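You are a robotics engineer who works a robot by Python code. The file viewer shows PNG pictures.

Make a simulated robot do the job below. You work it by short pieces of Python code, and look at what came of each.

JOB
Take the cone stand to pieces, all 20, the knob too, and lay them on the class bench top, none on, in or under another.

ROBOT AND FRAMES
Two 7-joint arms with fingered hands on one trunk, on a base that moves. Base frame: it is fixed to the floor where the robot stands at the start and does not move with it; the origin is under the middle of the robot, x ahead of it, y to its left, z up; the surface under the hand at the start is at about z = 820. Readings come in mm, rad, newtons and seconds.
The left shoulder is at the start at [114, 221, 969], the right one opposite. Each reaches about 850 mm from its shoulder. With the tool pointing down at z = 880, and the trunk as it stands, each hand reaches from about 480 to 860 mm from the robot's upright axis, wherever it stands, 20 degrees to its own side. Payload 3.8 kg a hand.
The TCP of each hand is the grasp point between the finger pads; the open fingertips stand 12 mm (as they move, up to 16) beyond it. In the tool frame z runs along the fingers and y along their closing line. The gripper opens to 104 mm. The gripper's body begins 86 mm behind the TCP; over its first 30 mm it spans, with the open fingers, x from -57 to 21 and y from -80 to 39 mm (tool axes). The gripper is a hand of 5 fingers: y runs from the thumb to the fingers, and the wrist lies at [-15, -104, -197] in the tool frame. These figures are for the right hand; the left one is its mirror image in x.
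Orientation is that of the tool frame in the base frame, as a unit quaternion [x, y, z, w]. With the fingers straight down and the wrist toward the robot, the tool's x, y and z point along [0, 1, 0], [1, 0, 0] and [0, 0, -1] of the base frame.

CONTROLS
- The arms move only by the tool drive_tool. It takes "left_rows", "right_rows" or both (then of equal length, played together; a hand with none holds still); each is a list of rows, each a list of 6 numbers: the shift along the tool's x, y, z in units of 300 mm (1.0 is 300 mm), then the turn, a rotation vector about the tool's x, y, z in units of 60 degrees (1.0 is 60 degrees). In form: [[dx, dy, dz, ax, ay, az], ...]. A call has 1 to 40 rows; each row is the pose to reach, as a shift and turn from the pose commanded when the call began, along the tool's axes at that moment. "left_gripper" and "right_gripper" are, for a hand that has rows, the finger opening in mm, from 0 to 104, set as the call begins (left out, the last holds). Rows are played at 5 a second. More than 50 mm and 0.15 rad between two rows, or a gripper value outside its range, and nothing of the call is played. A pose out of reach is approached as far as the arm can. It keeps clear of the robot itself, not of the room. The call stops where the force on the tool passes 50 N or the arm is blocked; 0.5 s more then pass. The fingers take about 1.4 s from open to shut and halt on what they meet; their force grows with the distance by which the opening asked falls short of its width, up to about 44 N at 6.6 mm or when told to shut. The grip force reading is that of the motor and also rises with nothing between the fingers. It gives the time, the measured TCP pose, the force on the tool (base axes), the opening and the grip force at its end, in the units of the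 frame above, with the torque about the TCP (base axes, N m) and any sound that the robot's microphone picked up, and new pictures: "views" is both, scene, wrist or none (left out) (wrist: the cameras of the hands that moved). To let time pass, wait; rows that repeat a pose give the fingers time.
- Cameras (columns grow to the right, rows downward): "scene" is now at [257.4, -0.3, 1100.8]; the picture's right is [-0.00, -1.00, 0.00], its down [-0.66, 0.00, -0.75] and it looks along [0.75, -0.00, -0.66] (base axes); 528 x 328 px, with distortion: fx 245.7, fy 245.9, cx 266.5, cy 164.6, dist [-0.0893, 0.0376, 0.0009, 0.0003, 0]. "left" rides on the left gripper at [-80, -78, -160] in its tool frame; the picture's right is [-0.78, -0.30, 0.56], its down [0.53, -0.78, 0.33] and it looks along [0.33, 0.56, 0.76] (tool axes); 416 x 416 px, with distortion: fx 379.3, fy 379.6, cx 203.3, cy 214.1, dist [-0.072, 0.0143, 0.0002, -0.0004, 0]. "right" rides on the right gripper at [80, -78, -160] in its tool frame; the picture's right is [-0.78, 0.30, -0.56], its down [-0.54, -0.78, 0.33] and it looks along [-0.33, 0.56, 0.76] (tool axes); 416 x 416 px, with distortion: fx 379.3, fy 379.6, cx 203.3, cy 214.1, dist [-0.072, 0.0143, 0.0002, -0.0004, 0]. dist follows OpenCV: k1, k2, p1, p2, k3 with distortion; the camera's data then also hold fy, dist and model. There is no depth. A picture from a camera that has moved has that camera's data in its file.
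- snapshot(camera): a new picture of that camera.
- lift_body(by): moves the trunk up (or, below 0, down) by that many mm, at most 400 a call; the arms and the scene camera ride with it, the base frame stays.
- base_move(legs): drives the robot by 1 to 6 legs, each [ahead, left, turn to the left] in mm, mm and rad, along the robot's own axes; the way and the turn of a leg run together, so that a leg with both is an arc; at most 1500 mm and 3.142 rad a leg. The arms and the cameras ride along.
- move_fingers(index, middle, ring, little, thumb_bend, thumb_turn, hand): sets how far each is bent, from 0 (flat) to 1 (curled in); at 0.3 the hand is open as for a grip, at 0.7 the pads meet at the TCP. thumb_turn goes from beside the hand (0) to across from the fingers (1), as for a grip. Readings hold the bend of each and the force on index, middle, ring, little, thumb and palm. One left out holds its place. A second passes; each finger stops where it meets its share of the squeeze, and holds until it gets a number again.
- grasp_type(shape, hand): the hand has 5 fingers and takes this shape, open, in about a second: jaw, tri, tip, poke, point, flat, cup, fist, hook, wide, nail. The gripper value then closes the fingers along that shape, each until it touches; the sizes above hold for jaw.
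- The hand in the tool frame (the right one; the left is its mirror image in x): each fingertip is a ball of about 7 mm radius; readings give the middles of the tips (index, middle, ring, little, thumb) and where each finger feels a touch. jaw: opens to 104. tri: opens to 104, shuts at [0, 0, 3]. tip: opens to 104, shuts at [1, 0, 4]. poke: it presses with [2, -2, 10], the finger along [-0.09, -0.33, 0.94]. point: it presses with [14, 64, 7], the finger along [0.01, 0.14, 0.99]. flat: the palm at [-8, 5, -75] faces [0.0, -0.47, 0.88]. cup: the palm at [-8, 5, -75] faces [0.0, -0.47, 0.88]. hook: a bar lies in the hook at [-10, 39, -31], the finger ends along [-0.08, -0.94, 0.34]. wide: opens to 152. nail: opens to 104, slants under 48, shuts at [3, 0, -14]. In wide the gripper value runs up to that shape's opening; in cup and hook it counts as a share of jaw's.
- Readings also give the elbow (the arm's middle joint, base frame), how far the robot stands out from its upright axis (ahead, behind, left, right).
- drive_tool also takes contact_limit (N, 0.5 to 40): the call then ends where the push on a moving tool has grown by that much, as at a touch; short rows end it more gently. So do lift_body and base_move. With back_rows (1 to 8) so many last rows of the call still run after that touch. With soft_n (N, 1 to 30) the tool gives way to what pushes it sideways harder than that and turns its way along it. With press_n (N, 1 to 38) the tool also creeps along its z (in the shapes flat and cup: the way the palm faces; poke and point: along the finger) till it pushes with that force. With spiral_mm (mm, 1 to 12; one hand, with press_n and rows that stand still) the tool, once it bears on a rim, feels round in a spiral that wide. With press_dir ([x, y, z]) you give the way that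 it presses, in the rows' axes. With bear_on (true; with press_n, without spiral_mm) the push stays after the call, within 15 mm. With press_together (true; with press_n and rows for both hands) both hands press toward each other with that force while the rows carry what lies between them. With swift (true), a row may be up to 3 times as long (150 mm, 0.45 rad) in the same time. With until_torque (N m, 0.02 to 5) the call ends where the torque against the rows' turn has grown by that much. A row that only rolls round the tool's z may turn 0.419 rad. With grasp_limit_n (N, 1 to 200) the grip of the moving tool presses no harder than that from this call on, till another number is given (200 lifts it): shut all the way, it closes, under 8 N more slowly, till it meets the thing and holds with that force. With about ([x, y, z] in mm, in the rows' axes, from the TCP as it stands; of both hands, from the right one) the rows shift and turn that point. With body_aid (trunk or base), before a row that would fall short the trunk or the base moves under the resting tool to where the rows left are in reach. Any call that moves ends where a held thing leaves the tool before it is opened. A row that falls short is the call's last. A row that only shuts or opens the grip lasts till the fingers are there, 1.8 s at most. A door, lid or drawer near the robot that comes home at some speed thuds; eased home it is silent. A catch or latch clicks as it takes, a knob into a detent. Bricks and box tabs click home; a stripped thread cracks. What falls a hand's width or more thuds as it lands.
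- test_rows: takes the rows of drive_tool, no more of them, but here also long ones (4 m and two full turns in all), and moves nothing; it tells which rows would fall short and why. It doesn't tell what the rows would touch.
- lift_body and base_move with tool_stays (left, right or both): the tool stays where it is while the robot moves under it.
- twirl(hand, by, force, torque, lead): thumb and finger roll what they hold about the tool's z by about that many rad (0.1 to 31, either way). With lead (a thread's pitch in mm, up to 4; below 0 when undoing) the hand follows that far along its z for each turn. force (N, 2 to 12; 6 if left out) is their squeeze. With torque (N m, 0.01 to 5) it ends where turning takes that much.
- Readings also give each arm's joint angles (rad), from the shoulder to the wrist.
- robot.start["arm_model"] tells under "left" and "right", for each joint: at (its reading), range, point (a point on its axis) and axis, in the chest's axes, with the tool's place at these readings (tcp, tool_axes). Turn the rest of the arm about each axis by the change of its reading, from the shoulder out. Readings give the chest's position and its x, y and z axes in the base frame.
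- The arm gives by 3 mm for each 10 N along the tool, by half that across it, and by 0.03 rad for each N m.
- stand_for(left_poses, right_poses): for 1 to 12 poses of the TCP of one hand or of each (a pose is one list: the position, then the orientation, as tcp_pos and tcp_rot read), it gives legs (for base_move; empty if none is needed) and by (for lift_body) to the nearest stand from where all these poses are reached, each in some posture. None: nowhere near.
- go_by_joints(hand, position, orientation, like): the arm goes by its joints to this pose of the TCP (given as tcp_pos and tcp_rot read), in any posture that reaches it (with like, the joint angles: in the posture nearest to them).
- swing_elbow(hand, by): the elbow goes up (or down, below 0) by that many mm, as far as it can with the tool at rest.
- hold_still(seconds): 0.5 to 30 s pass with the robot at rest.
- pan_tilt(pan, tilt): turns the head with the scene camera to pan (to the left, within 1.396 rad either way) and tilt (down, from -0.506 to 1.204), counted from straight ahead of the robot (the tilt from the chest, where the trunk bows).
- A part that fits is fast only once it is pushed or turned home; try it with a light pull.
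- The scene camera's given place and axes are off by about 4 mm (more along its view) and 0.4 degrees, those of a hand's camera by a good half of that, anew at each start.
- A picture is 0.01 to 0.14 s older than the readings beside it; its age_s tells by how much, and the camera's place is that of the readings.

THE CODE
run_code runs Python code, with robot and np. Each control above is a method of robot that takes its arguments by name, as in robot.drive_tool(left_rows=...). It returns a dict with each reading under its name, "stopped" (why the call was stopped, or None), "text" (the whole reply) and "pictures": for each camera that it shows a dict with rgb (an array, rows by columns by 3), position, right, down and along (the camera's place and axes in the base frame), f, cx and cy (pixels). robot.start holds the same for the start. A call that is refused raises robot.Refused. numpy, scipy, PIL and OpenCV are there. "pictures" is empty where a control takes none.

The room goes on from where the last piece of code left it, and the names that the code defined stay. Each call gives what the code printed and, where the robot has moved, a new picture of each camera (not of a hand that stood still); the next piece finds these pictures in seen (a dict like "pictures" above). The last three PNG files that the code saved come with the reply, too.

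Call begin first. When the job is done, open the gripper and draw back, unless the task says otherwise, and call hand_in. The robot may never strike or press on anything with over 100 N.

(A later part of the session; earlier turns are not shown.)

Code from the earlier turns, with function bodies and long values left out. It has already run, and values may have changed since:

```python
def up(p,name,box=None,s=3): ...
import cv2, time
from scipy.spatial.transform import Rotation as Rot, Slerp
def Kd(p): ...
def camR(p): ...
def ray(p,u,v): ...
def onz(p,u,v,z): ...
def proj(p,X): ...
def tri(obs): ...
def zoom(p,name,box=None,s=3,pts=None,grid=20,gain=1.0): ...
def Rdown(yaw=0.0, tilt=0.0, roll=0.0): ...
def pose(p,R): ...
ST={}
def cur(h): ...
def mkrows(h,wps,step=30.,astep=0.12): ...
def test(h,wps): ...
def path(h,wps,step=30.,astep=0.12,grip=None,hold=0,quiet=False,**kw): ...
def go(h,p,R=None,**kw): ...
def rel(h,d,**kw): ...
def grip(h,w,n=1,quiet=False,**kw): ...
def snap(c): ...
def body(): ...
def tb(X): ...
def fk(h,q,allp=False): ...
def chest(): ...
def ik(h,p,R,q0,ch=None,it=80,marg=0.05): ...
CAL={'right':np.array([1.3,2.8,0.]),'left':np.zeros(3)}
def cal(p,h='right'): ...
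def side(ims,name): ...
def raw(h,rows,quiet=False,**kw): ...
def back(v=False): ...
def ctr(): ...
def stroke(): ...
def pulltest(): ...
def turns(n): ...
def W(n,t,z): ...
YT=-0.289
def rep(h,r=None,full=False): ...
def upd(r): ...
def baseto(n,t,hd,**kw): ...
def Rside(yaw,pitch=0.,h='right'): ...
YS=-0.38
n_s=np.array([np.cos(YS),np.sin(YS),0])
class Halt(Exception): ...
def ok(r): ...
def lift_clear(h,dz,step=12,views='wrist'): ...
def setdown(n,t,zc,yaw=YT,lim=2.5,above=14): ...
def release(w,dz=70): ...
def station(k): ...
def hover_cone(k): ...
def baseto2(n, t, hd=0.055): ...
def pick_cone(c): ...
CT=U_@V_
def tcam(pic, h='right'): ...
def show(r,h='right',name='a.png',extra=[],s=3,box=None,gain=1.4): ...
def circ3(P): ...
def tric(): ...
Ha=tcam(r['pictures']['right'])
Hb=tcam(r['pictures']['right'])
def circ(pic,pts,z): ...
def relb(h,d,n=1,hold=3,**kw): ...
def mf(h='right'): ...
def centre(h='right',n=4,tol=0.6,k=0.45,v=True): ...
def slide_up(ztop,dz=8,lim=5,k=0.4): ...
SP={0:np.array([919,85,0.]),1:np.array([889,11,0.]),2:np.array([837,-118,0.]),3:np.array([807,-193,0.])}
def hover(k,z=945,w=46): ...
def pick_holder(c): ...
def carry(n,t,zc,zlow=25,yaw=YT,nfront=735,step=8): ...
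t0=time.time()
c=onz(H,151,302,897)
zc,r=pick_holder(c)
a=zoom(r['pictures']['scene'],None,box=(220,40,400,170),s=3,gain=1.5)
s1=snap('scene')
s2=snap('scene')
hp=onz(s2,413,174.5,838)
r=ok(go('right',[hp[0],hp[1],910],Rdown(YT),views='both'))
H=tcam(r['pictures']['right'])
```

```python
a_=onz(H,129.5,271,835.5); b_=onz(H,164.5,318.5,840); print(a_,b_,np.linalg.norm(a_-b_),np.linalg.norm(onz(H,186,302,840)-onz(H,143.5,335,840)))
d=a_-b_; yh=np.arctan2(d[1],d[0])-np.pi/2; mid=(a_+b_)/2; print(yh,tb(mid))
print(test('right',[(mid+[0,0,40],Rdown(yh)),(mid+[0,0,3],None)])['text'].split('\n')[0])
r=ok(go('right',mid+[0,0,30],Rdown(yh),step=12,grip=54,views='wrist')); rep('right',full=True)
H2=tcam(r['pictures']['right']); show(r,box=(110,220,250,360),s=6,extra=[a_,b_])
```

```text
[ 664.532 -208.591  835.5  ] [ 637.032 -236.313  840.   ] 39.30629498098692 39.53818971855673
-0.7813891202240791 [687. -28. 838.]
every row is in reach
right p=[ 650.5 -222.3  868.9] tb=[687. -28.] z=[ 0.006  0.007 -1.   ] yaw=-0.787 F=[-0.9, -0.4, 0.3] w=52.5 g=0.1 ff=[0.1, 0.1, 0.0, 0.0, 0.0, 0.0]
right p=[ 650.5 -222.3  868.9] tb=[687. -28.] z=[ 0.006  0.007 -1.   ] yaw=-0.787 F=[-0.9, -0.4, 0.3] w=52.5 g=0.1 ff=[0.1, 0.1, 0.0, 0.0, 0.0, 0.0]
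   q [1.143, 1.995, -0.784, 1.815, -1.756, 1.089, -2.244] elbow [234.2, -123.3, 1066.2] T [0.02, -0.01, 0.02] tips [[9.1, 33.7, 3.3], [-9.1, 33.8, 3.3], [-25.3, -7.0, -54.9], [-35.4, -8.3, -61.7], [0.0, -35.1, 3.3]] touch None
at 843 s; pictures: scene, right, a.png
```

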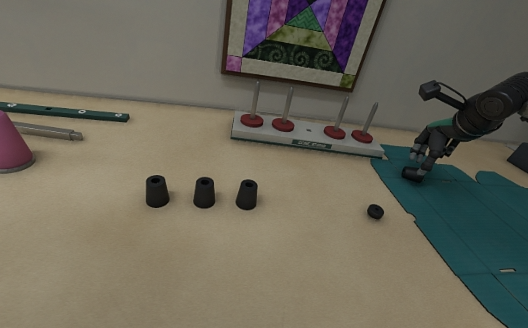

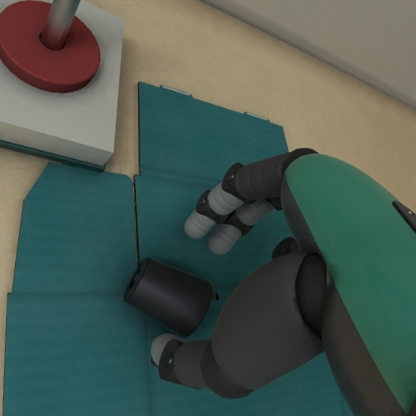

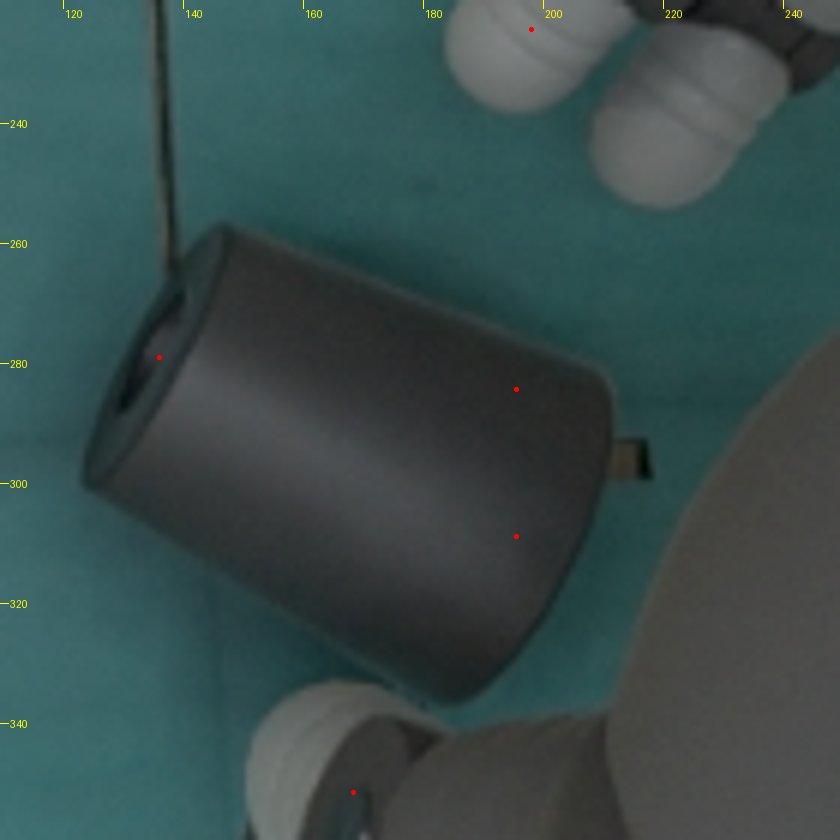

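```python
zoom(H2,'b.png',box=(20,130,150,200),s=9,gain=1.8,grid=10)
ok(go('right',mid+[0,0,2.2],Rdown(yh),step=4,contact_limit=3))
grip('right',0,n=6,grasp_limit_n=5); w=ST['right_width']; print(ST['right_touch'])
r=grip('right',w-5,n=4,grasp_limit_n=16); print(ST['right_fingertips'],ST['right_touch'])
z0=cur('right')[0][2]
r=ok(rel('right',[0,0,12],step=3,hold=2,views='wrist')); show(r,box=(110,220,250,360),s=5)
```

```text
right p=[ 650.9 -223.8  838.5] tb=[688. -29.] z=[ 0.001 -0.002 -1.   ] yaw=-0.787 F=[0.4, -0.8, -1.5] w=52.5 g=0.0 ff=[0.1, 0.1, 0.0, 0.0, 0.1, 0.0]
right p=[ 651. -224.  839.] tb=[688. -29.] z=[ 0.001 -0.002 -1.   ] yaw=-0.787 F=[-0.3, 0.2, 0.8] w=28.2 g=4.6 ff=[1.9, 2.6, 0.0, 0.1, 4.4, 0.1]
[[7.6, 12.3, 3.1], [-9.0, 12.8, 3.4], None, None, [0.3, -19.0, 1.3]]
right p=[ 651.3 -224.   838.6] tb=[688. -29.] z=[ 0.001 -0.002 -1.   ] yaw=-0.787 F=[-0.6, -0.2, 0.5] w=25.2 g=13.7 ff=[6.1, 7.5, 0.0, 0.0, 12.9, 0.0]
[[7.9, 15.9, 3.7], [-9.3, 17.4, 3.7], [-24.4, -3.9, -64.9], [-37.2, -5.6, -69.6], [0.6, -23.3, 3.0]] [[8.0, 11.7, 3.3], [-8.6, 13.0, 3.2], None, None, [0.1, -18.8, 1.9]]
right p=[ 652.4 -223.   851.4] tb=[689. -28.] z=[ 0.001 -0.002 -1.   ] yaw=-0.787 F=[0.4, 0.2, 0.3] w=25.1 g=13.0 ff=[6.4, 7.4, 0.0, 0.0, 13.2, 0.0]
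at 850 s; pictures: scene, right, b.png, a.png
```

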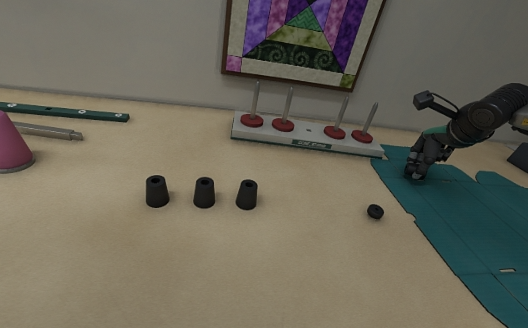

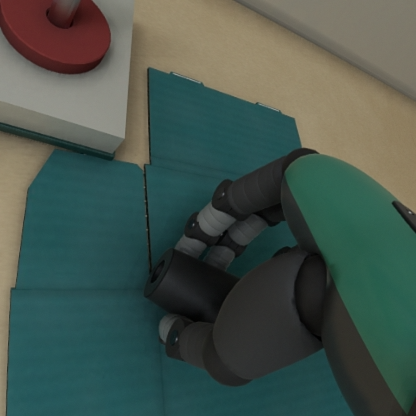

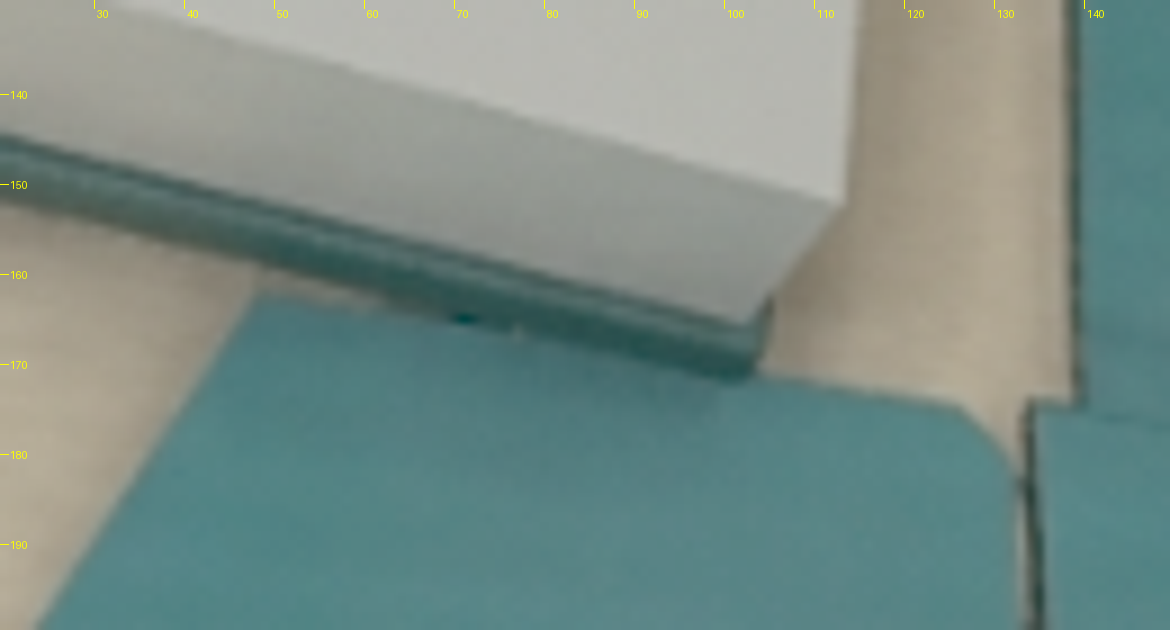

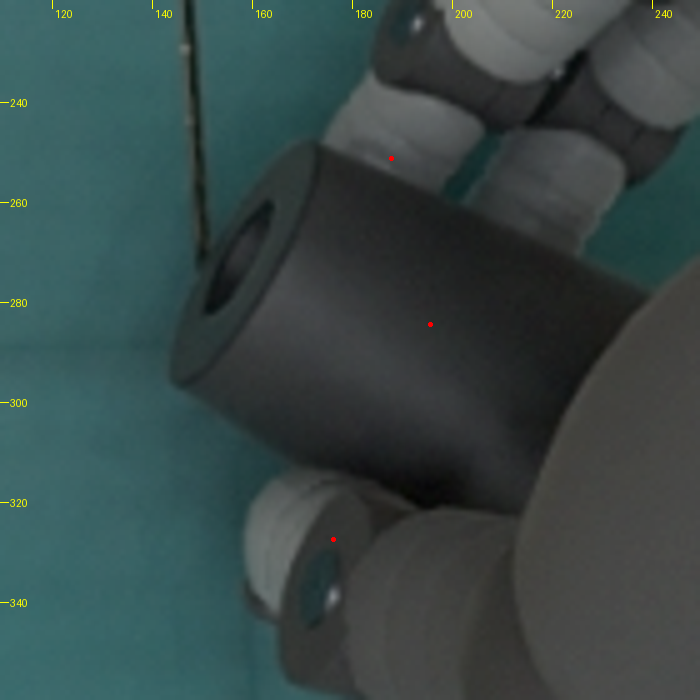

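```python
ok(go('right',W(680,190,848),Rdown(yh+0.25),step=7,quiet=True))
ok(go('right',W(605,285,846),Rdown(yh+0.3),step=7)); print(ST['right_touch'])
r=rel('right',[0,0,-16],step=1.5,contact_limit=2.2,views='both'); show(r,box=(110,220,250,360),s=5)
```

```text
right p=[660.6  99.8 845.4] tb=[605. 284.] z=[-0.007  0.    -1.   ] yaw=-0.480 F=[0.2, 0.6, 0.0] w=23.9 g=7.6 ff=[3.4, 6.0, 0.0, 0.1, 9.3, 0.0]
[[9.3, 11.4, 3.3], [-10.0, 12.3, 3.1], None, None, [0.3, -18.3, 1.9]]
right p=[661.3  99.4 834.4] tb=[606. 284.] z=[-0.007  0.    -1.   ] yaw=-0.480 F=[0.6, -0.6, 0.8] w=25.1 g=12.4 ff=[5.3, 7.1, 0.1, 0.0, 12.1, 0.0] STOPPED: stopped in row 10 (right hand): the force on the tool changed by as much as was asked; the commanded pose now
at 863 s; pictures: scene, right, a.png
```

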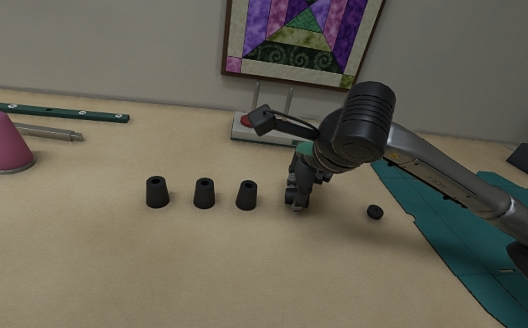

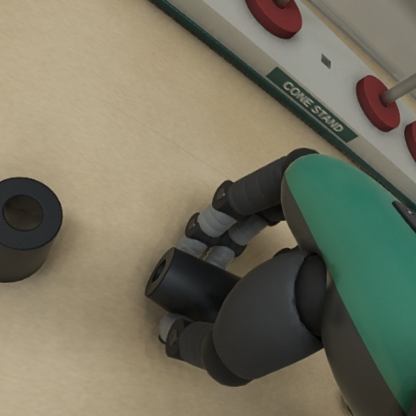

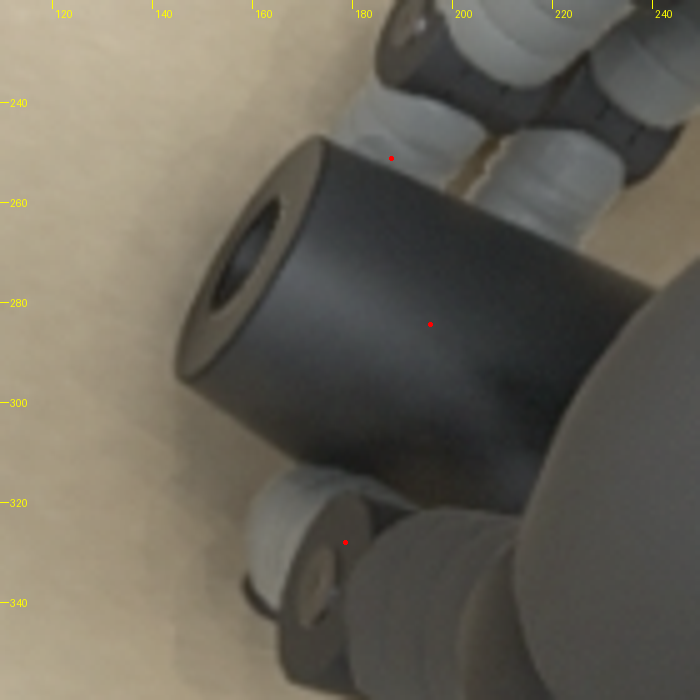

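```python
grip('right',34,n=5,quiet=True); grip('right',46,n=4,quiet=True)
r=lift_clear('right',45,step=6); a=zoom(r['pictures']['right'],None,s=1.3)
ok(go('right',W(720,330,1010),Rdown(YS),grip=36)); rep('right',full=True)
PIT=np.radians(12)
def Rlay(yaw,pit=PIT):
    R=Rdown(yaw); return R@Rot.from_euler('y',-pit).as_matrix()
print(Rlay(YT), Rlay(YT).T@np.array([-np.sin(YT),np.cos(YT),0]), Rside(YS,PIT).T@np.array([0,0,1.]))
for k in range(4):
    g=SP[k]+[0,0,920]
    print(k,test('right',[(g-60*n_s+[0,0,90],Rside(YS,PIT)),(g-50*n_s,None),(g,None),(g+[0,0,50],None)])['text'].split('\n')[0])
sc=snap('scene'); side([a,zoom(sc,None,box=(130,150,400,240),s=3,gain=1.4)],'a.png')
```

```text
right p=[ 782.6  114.  1009. ] tb=[718. 332.] z=[ 0.004  0.001 -1.   ] yaw=-0.377 F=[0.7, 0.7, -0.8] w=34.7 g=0.1 ff=[0.0, 0.1, 0.1, 0.0, 0.0, 0.0]
right p=[ 782.6  114.  1009. ] tb=[718. 332.] z=[ 0.004  0.001 -1.   ] yaw=-0.377 F=[0.7, 0.7, -0.8] w=34.7 g=0.1 ff=[0.0, 0.1, 0.1, 0.0, 0.0, 0.0]
   q [2.005, 0.892, -1.0, 1.693, -2.082, 1.895, -2.171] elbow [491.5, -53.0, 1012.7] T [0.01, -0.01, 0.01] tips [[8.1, 24.9, 4.7], [-9.3, 25.7, 3.6], [-25.3, -7.1, -54.7], [-35.7, -8.0, -61.6], [-0.4, -26.8, 2.8]] touch None
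[[ 0.279  0.959 -0.059]
 [ 0.938 -0.285 -0.199]
 [-0.208  0.    -0.978]] [ 0.978  0.    -0.208] [ 0.978  0.    -0.208]
0 every row is in reach
1 every row is in reach
2 every row is in reach
3 every row is in reach
at 870 s; pictures: scene, right, a.png
```

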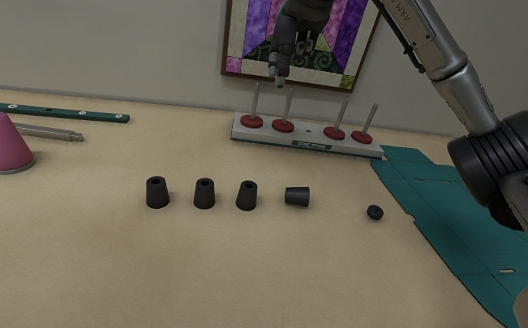

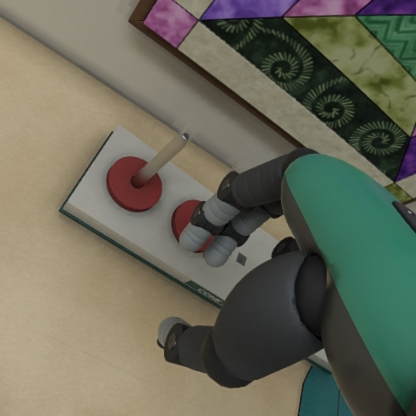

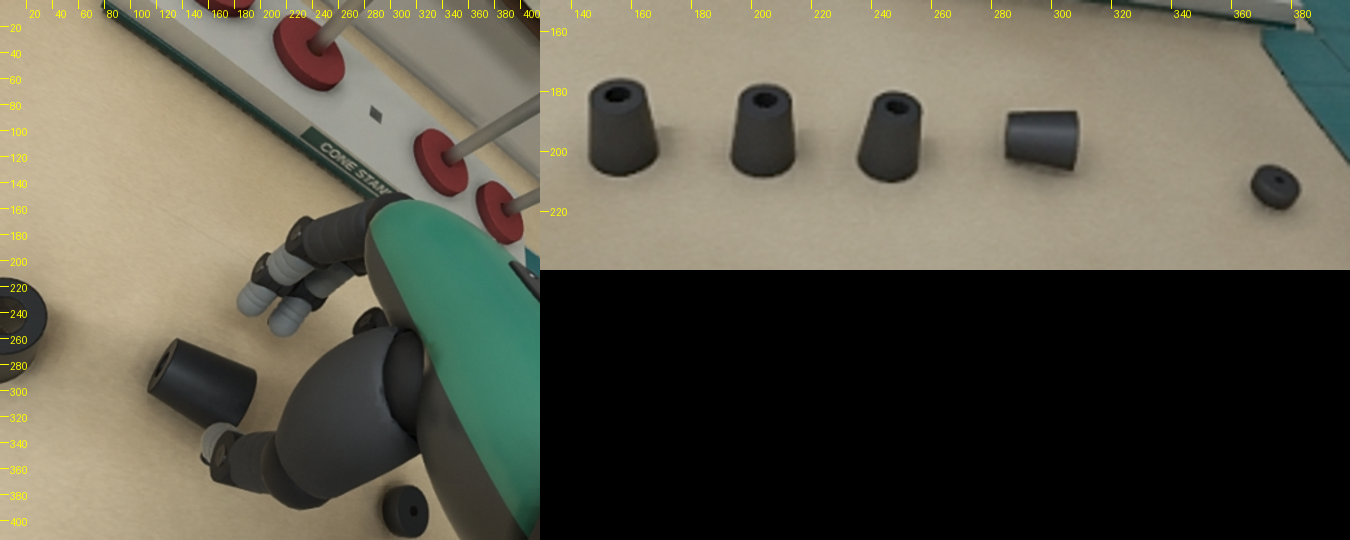

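```python
g=SP[0]+[0,0,920]
r=upd(robot.swing_elbow(hand='right',by=120)); rep('right',r,True)
r=ok(go('right',g-50*n_s+[0,0,90],Rside(YS,PIT),step=20)); rep('right',full=True)
r=ok(go('right',g-50*n_s+[0,0,30],Rside(YS,PIT),step=10,contact_limit=4,views='both')); rep('right',full=True)
show(r,extra=[g,SP[0]+[0,0,949],SP[0]+[0,0,855]])
```

```text
right p=[ 782.5  114.2 1009.2] tb=[718. 332.] z=[ 0.009  0.001 -1.   ] yaw=-0.380 F=[0.4, -0.3, 0.2] w=34.7 g=0.0 ff=[0.0, 0.0, 0.0, 0.0, 0.0, 0.0]
   q [2.857, 0.904, -2.098, 1.695, -1.593, 1.443, -2.046] elbow [424.8, -55.1, 1134.2] T [0.01, -0.01, 0.02] tips [[8.1, 24.9, 4.7], [-9.3, 25.7, 3.6], [-25.3, -7.1, -54.7], [-35.7, -8.0, -61.6], [-0.4, -26.8, 2.8]] touch None
right p=[ 871.5  101.2 1009.6] tb=[807. 345.] z=[ 0.909 -0.359 -0.21 ] yaw=-1.947 F=[0.3, 0.3, 1.1] w=34.7 g=0.0 ff=[0.0, 0.1, 0.0, 0.0, 0.1, 0.0]
right p=[ 871.5  101.2 1009.6] tb=[807. 345.] z=[ 0.909 -0.359 -0.21 ] yaw=-1.947 F=[0.3, 0.3, 1.1] w=34.7 g=0.0 ff=[0.0, 0.1, 0.0, 0.0, 0.1, 0.0]
   q [2.464, 0.564, -2.115, 1.648, -2.421, 1.913, 0.199] elbow [516.1, 26.1, 1106.1] T [0.02, 0.01, 0.01] tips [[8.1, 24.9, 4.7], [-9.3, 25.7, 3.6], [-25.3, -7.1, -54.7], [-35.7, -8.0, -61.6], [-0.4, -26.8, 2.8]] touch None
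right p=[875.  103.1 951. ] tb=[809. 348.] z=[ 0.907 -0.367 -0.207] yaw=-1.955 F=[-0.5, -0.2, 0.3] w=34.7 g=0.1 ff=[0.0, 0.0, 0.1, 0.0, 0.1, 0.0]
right p=[875.  103.1 951. ] tb=[809. 348.] z=[ 0.907 -0.367 -0.207] yaw=-1.955 F=[-0.5, -0.2, 0.3] w=34.7 g=0.1 ff=[0.0, 0.0, 0.1, 0.0, 0.1, 0.0]
   q [2.356, 0.545, -2.147, 1.644, -2.459, 1.915, 0.311] elbow [529.0, 32.6, 1077.5] T [0.0, 0.02, -0.02] tips [[8.1, 24.9, 4.7], [-9.3, 25.7, 3.6], [-25.3, -7.1, -54.7], [-35.7, -8.0, -61.6], [-0.4, -26.8, 2.8]] touch None
at 879 s; pictures: scene, right, a.png
```

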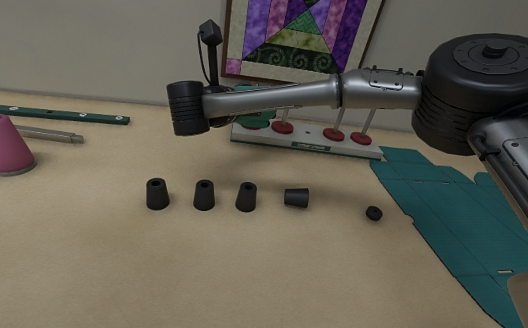

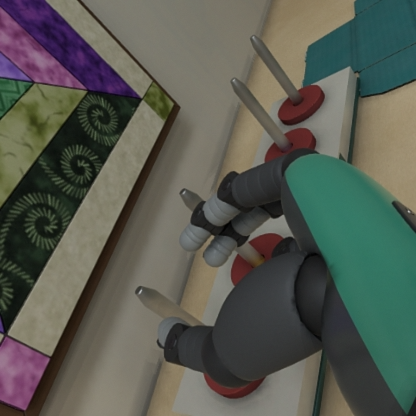

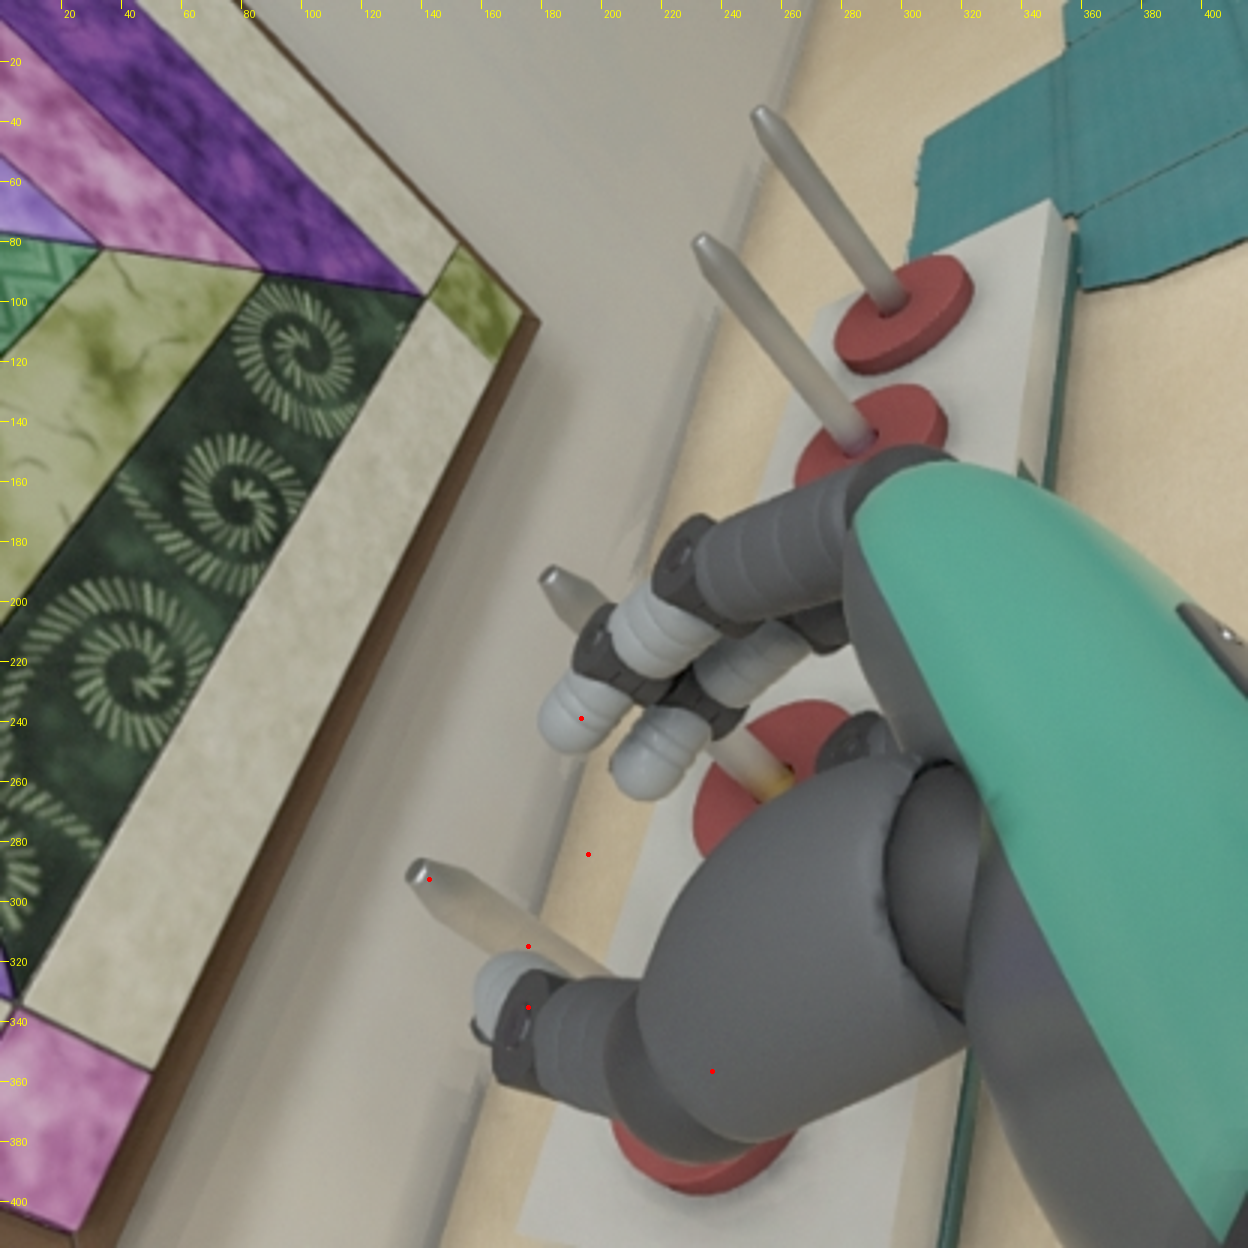

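```python
Pa=tcam(r['pictures']['right'])
print(tri([(Pa,138,290.5),(Ha,126.7,266),(Hb,200.5,282.5)]))
Rs=Rside(YS,PIT)
ok(go('right',g-35*n_s,Rs,step=8,contact_limit=4))
r=ok(go('right',g-3.5*Rs[:,2],Rs,step=5,contact_limit=3,views='both')); rep('right',full=True)
Pb=tcam(r['pictures']['right'])
show(r,box=(110,220,250,360),s=7,extra=[SP[0]+[0,0,952],SP[0]+[0,0,935],g])
```

```text
(array([917.999,  86.336, 953.256]), [array([ 0.3, -0.3]), array([-0.5, -1.3]), array([0.3, 1.1])])
right p=[886.   98.1 920.9] tb=[821. 347.] z=[ 0.911 -0.356 -0.209] yaw=-1.944 F=[-0.2, 0.1, -0.2] w=34.7 g=0.0 ff=[0.1, 0.1, 0.0, 0.0, 0.0, 0.0]
right p=[914.9  87.5 919.9] tb=[852. 345.] z=[ 0.906 -0.367 -0.21 ] yaw=-1.955 F=[-0.2, -0.6, 0.0] w=34.7 g=0.1 ff=[0.0, 0.0, 0.0, 0.0, 0.0, 0.0]
right p=[914.9  87.5 919.9] tb=[852. 345.] z=[ 0.906 -0.367 -0.21 ] yaw=-1.955 F=[-0.2, -0.6, 0.0] w=34.7 g=0.1 ff=[0.0, 0.0, 0.0, 0.0, 0.0, 0.0]
   q [2.262, 0.49, -2.169, 1.45, -2.498, 1.791, 0.3] elbow [544.7, 44.4, 1055.6] T [0.01, -0.01, 0.0] tips [[8.1, 24.9, 4.7], [-9.3, 25.7, 3.6], [-25.3, -7.1, -54.7], [-35.7, -8.0, -61.6], [-0.4, -26.8, 2.8]] touch None
at 882 s; pictures: scene, right, a.png
```

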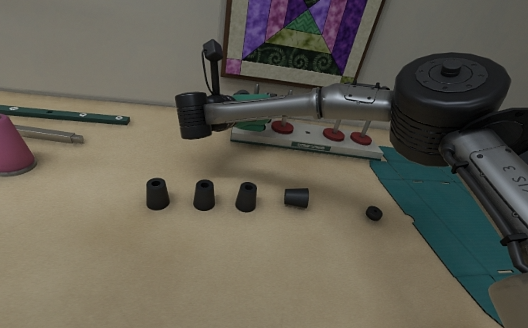

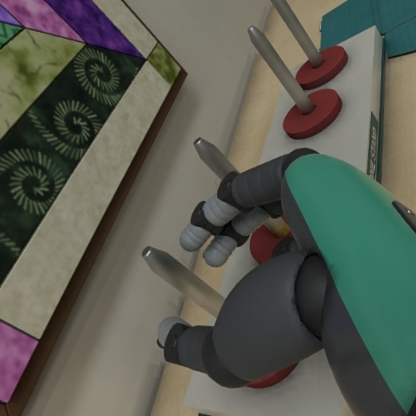

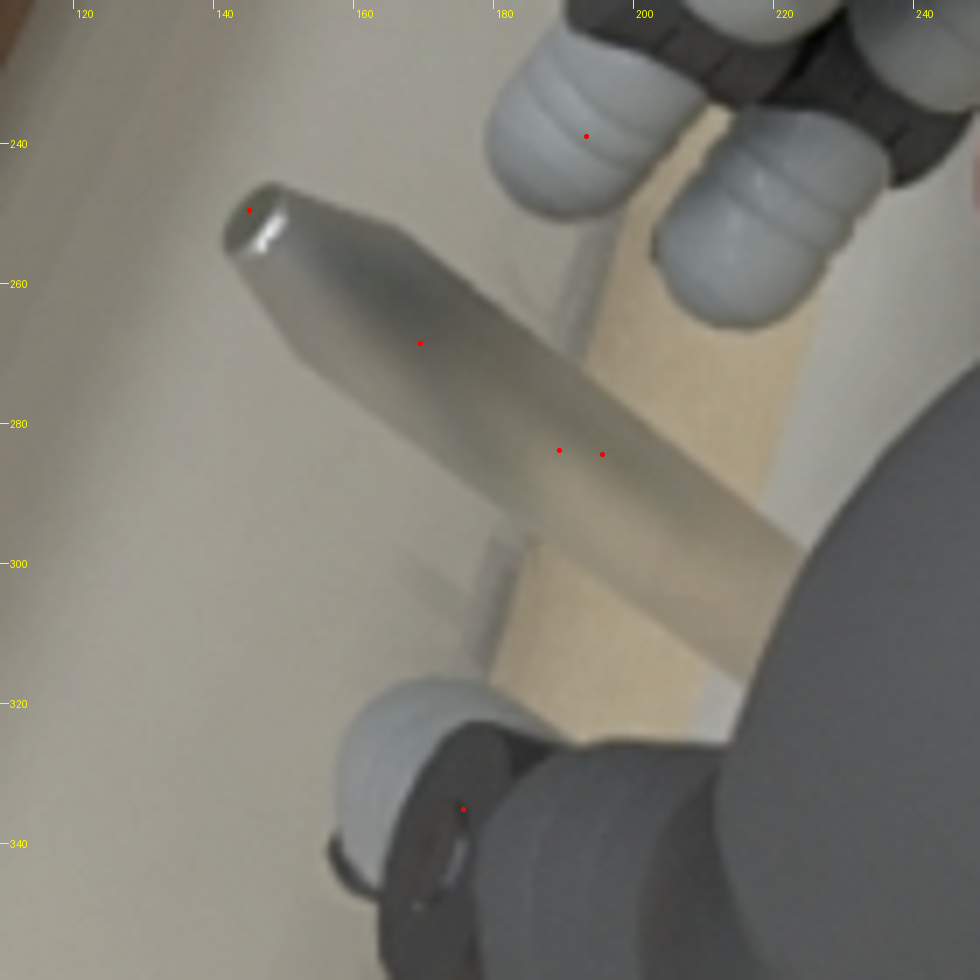

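```python
r=grip('right',0,n=6,grasp_limit_n=6,views='wrist'); rep('right',full=True); print(mf())
centre(n=3); print(ST['right_fingertips'],ST['right_touch'])
show(r,box=(110,220,250,360),s=5)
```

```text
right p=[914.7  87.2 920.2] tb=[852. 344.] z=[ 0.906 -0.369 -0.21 ] yaw=-1.957 F=[-0.9, -1.0, -0.3] w=7.3 g=6.3 ff=[4.2, 1.9, 0.1, 0.0, 4.4, 0.1]
right p=[914.7  87.2 920.2] tb=[852. 344.] z=[ 0.906 -0.369 -0.21 ] yaw=-1.957 F=[-0.9, -1.0, -0.3] w=7.3 g=6.3 ff=[4.2, 1.9, 0.1, 0.0, 4.4, 0.1]
   q [2.262, 0.492, -2.169, 1.454, -2.498, 1.792, 0.302] elbow [544.7, 44.4, 1055.6] T [-0.01, 0.02, -0.01] tips [[8.8, 8.8, 4.0], [-8.0, 9.0, 2.9], [-25.3, -5.2, -64.9], [-35.7, -6.5, -70.6], [-0.3, -12.8, 3.2]] touch [[9.5, 3.3, 4.9], [-8.2, 3.7, 6.1], None, None, [1.0, -7.1, 4.3]]
[-0.46 -0.61  0.13]
  f [-0.53 -1.18  0.09]
  f [-0.69 -1.45  0.27]
  f [-0.51 -0.19  1.57]
[[9.2, 7.9, 5.0], [-9.5, 9.3, 3.8], [-25.0, -3.5, -66.3], [-37.1, -4.2, -71.5], [0.3, -13.4, 2.6]] [[8.7, 3.0, 4.9], [-9.0, 3.4, 5.6], None, None, [0.8, -7.9, 4.1]]
at 887 s; pictures: scene, right, a.png
```

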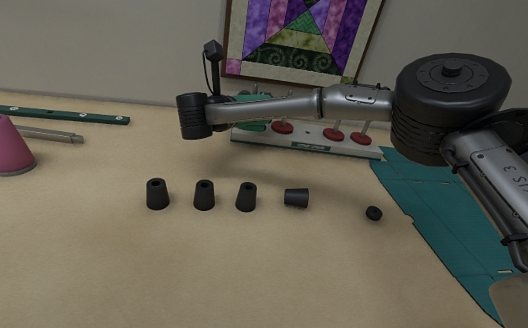

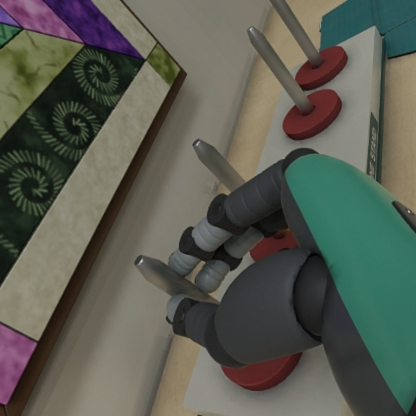

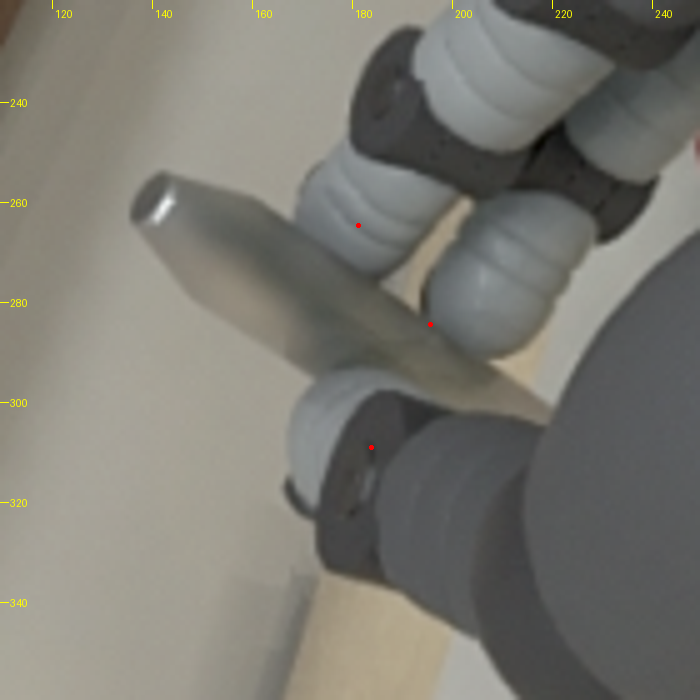

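```python
grip('right',28,n=2,quiet=True)
r=raw('right',[[-1,-1.0,2.2,0,0,0],[-1,-2.0,4.5,0,0,0]],views='wrist',quiet=True); a=show(r,name=None,box=(110,220,250,360),s=4)
r=grip('right',0,n=6,grasp_limit_n=6,views='wrist'); rep('right',full=True); print(mf())
b=show(r,name=None,box=(110,220,250,360),s=4); side([a,b],'a.png')
```

```text
right p=[919.2  86.8 916.9] tb=[856. 345.] z=[ 0.906 -0.367 -0.21 ] yaw=-1.955 F=[0.2, 0.2, 0.6] w=5.8 g=6.5 ff=[2.5, 5.0, 0.1, 0.0, 6.5, 0.0]
right p=[919.2  86.8 916.9] tb=[856. 345.] z=[ 0.906 -0.367 -0.21 ] yaw=-1.955 F=[0.2, 0.2, 0.6] w=5.8 g=6.5 ff=[2.5, 5.0, 0.1, 0.0, 6.5, 0.0]
   q [2.253, 0.483, -2.169, 1.431, -2.499, 1.78, 0.298] elbow [545.5, 44.8, 1052.7] T [-0.01, 0.02, -0.03] tips [[9.0, 10.9, 3.8], [-8.3, 11.5, 3.7], [-25.0, -6.2, -63.0], [-35.7, -7.4, -68.8], [1.7, -11.7, 3.0]] touch [[8.9, 5.6, 2.8], [-7.9, 6.4, 4.8], None, None, [1.1, -5.6, 2.9]]
[-0.29 -0.31  0.27]
at 892 s; pictures: scene, right, a.png
```

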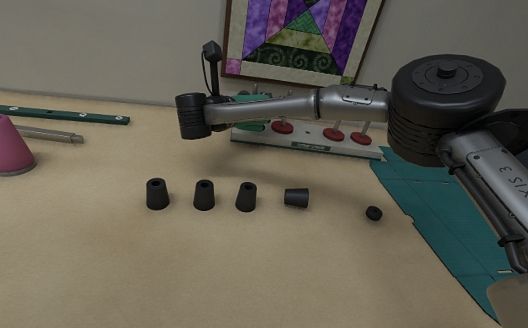

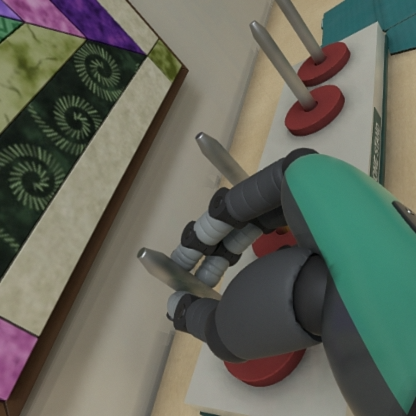

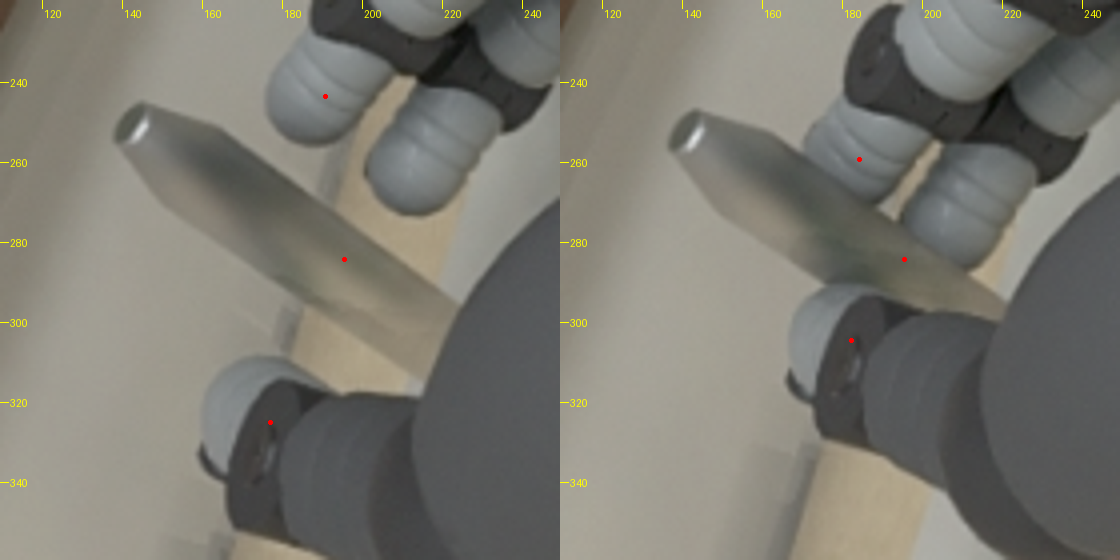

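```python
r=grip('right',0,n=3,grasp_limit_n=18); print(ST['right_touch']); centre(n=2)
r=rel('right',[0,0,7],step=1,contact_limit=9,hold=3,views='both'); print(ST.get('right_mean force'),ST['right_touch'])
show(r,s=2.5)
```

```text
right p=[918.4  85.8 917.2] tb=[856. 344.] z=[ 0.906 -0.366 -0.211] yaw=-1.954 F=[-1.4, 0.1, 0.5] w=5.5 g=17.9 ff=[7.7, 11.0, 0.1, 0.0, 17.3, 0.0]
[[9.2, 4.5, 3.0], [-6.5, 6.0, 4.6], None, None, [1.3, -6.5, 3.4]]
  f [-0.95 -0.65 -0.01]
  f [-0.75 -0.36 -0.47]
right p=[917.2  86.7 926.6] tb=[855. 345.] z=[ 0.907 -0.367 -0.207] yaw=-1.954 F=[-0.4, -1.5, 0.0] w=4.4 g=18.2 ff=[6.5, 12.1, 0.0, 0.0, 17.2, 0.0]
[-0.54, -0.96, -0.91] [[9.0, 5.4, 3.1], [-7.9, 4.6, 3.5], None, None, [2.0, -6.2, 3.0]]
at 898 s; pictures: scene, right, a.png
```

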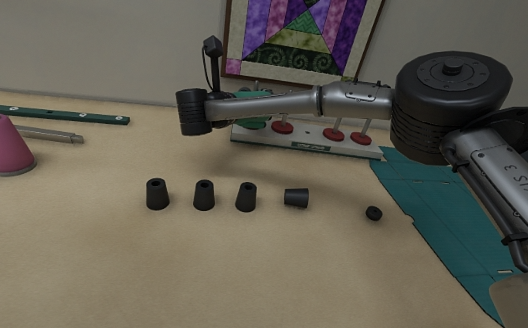

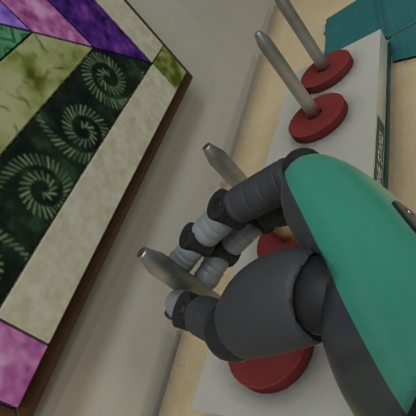

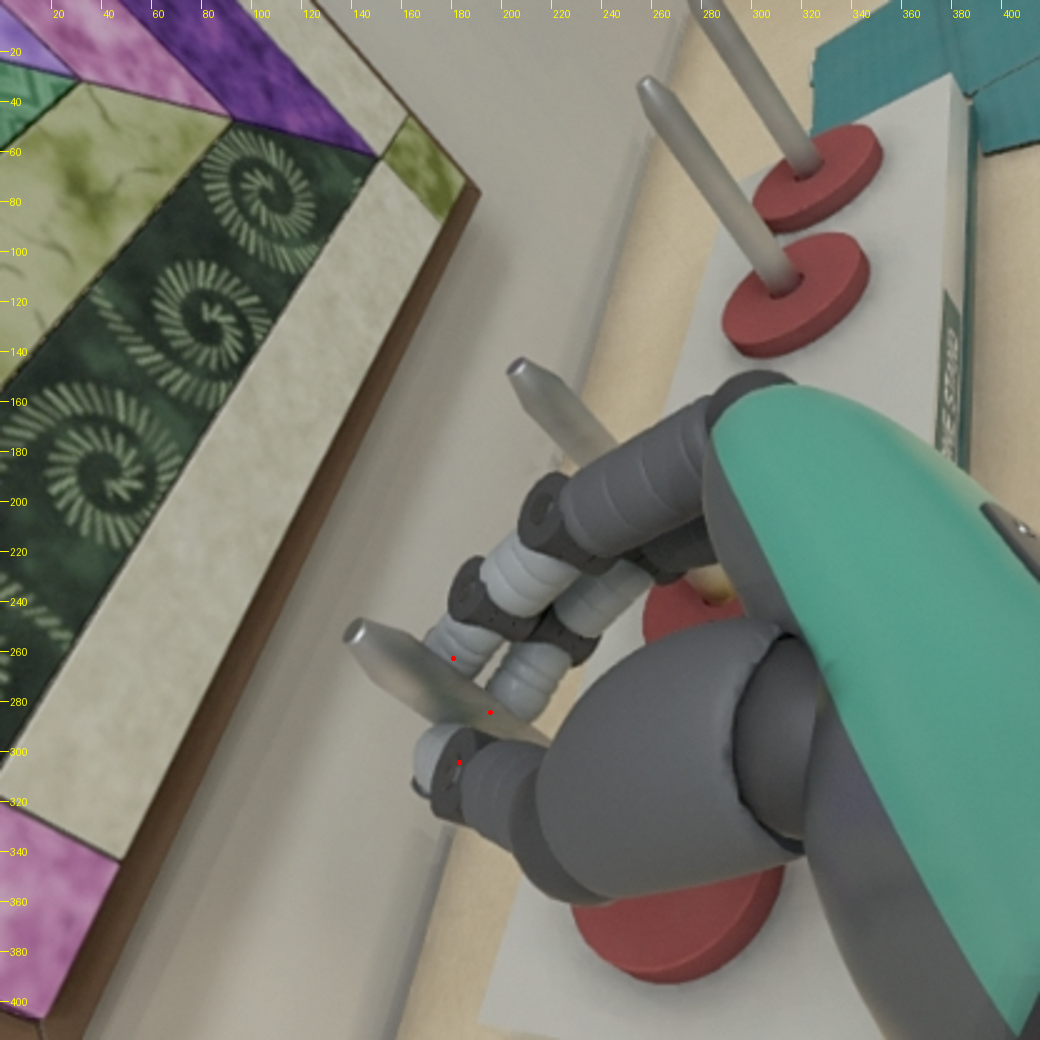

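```python
slide_up(948,dz=6,k=0.8)
r=ok(rel('right',[0,0,968-cur('right')[0][2]],step=4,contact_limit=4,hold=2,views='both')); print(mf(),ST['right_touch'],ST['right_fingertips'])
show(r,s=2.5); zoom(r['pictures']['scene'],'b.png',box=(160,40,320,160),s=6,gain=1.5)
```

```text
[916.7, 84.8, 930.6] [-1.05 -1.13  0.01] 5.5 17.4  pop
[918.3, 84.2, 937.1] [-0.33  0.03 -0.5 ] 5.2 17.7  
[917.3, 84.6, 942.8] [-0.35  0.17 -0.16] 5.0 18.1  
[915.0, 84.8, 948.2] [-0.03 -0.15 -0.02] 4.9 17.9  
right p=[916.7  83.8 967.6] tb=[855. 342.] z=[ 0.907 -0.366 -0.21 ] yaw=-1.954 F=[0.0, 0.6, 0.1] w=5.6 g=17.9 ff=[6.0, 11.2, 0.1, 0.0, 17.1, 0.1]
[ 0.17  0.05 -0.19] [[8.9, 6.1, 3.1], [-9.6, 5.0, 4.0], None, None, [0.1, -6.1, 3.0]] [[8.5, 11.0, 4.7], [-10.4, 9.2, 3.3], [-24.5, -3.3, -66.5], [-37.3, -5.9, -71.4], [0.6, -10.9, 2.9]]
at 906 s; pictures: scene, right, a.png, b.png
```

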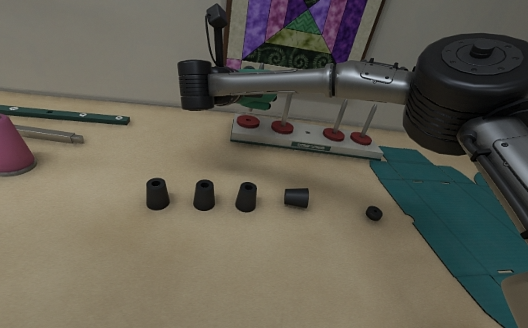

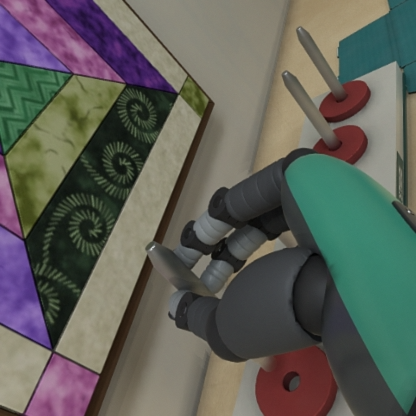

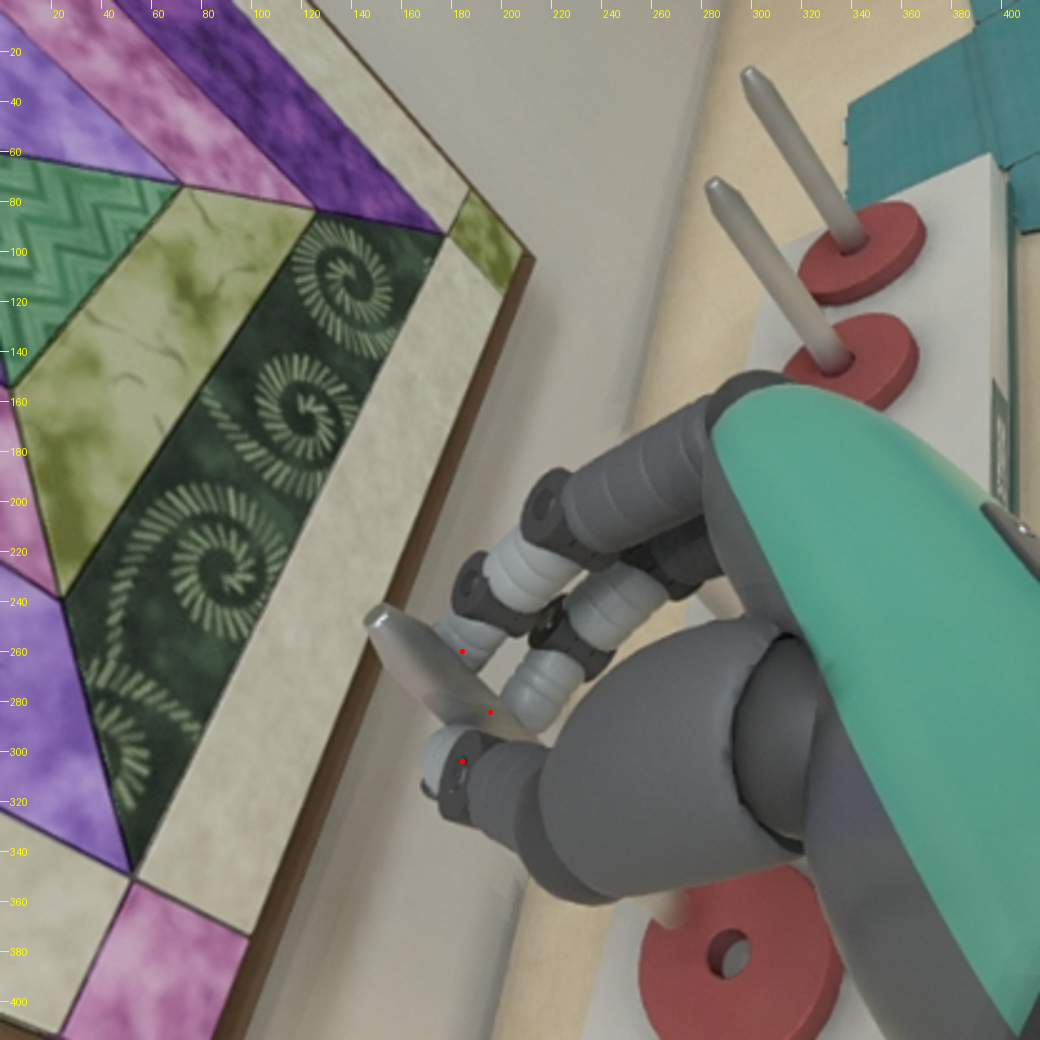

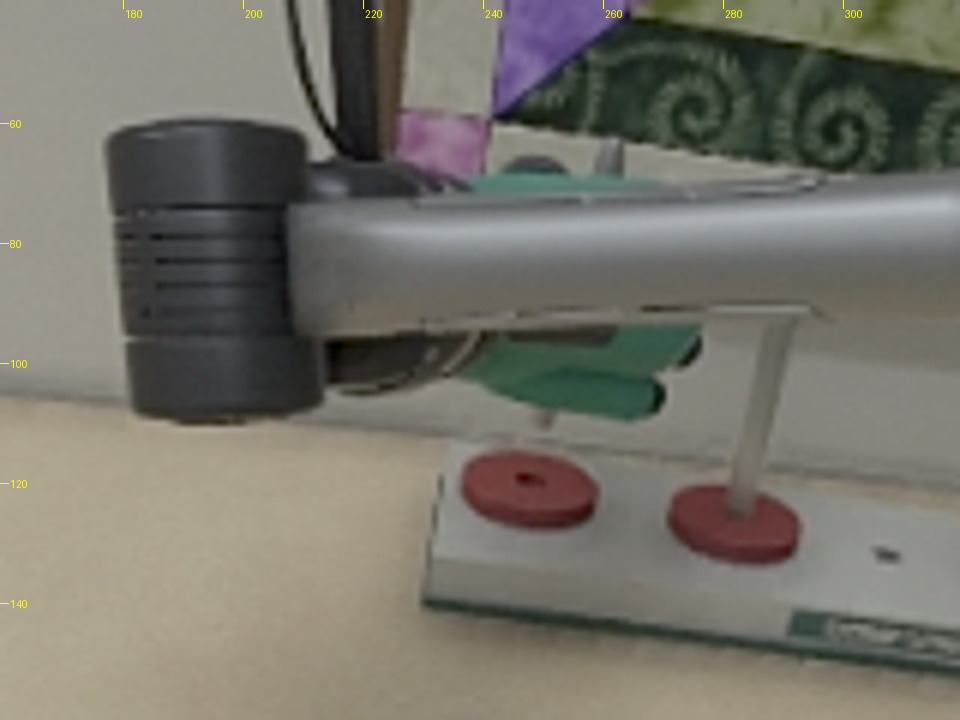

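```python
def toolray(u,v):
    q=dict(Pa); q['right'],q['down'],q['along']=CT.T; q['position']=np.array([80.3,-77.8,-160.])+CT@CAL['right']; return ray(q,u,v)
def pin_axis(u,v,L):
    F=np.array(ST['right_fingertips']); c=(F[0]+F[1])/4+F[4]/2; c[0]=0
    o,w=toolray(u,v); b=w@(o-c); disc=b*b-((o-c)@(o-c)-L*L)
    return [np.round((o+w*s-c)/L,3) for s in (-b-np.sqrt(max(disc,0)),-b+np.sqrt(max(disc,0)))]
print(pin_axis(141,252,36),pin_axis(150,246.5,36),pin_axis(268,368,88))
for L in (34,35,36,37): print(L,pin_axis(141,252,L)[1],pin_axis(150,246.5,L)[1])
def on_y(u,v,y=0):
    o,w=toolray(u,v); return o+w*(y-o[1])/w[1]
print(on_y(141,252),on_y(150,246.5),on_y(268,368))
p,R=cur('right'); sc=r['pictures']['scene']; Pc=tcam(r['pictures']['right'])
B,e=tri([(Pc,268,368),(sc,250.3,110.5)]); T_,e2_=tri([(Pc,150,246.5),(sc,262,62.5)]); print(R.T@(B-p),e,R.T@(T_-p),e2_)
```

```text
[array([ 0.966, -0.07 , -0.249]), array([0.715, 0.345, 0.609])] [array([ 0.926, -0.001, -0.377]), array([0.622, 0.503, 0.601])] [array([ 0.047, -0.518, -0.854]), array([-0.947, -0.103,  0.304])]
34 [0.79  0.309 0.529] [0.688 0.483 0.542]
35 [0.75  0.329 0.573] [0.653 0.494 0.574]
36 [0.715 0.345 0.609] [0.622 0.503 0.601]
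37 [0.682 0.358 0.638] [0.593 0.509 0.624]
[33.007  0.     0.493] [33.08   0.    -9.273] [-105.969    0.      56.596]
[-84.595  -9.691  31.313] [array([0.2, 1.2]), array([ 0.3, -0.1])] [32.711 -0.036 -8.966] [array([0.3, 0.6]), array([ 0.1, -0.1])]
at 906 s; pictures: none, as the robot has not moved
```

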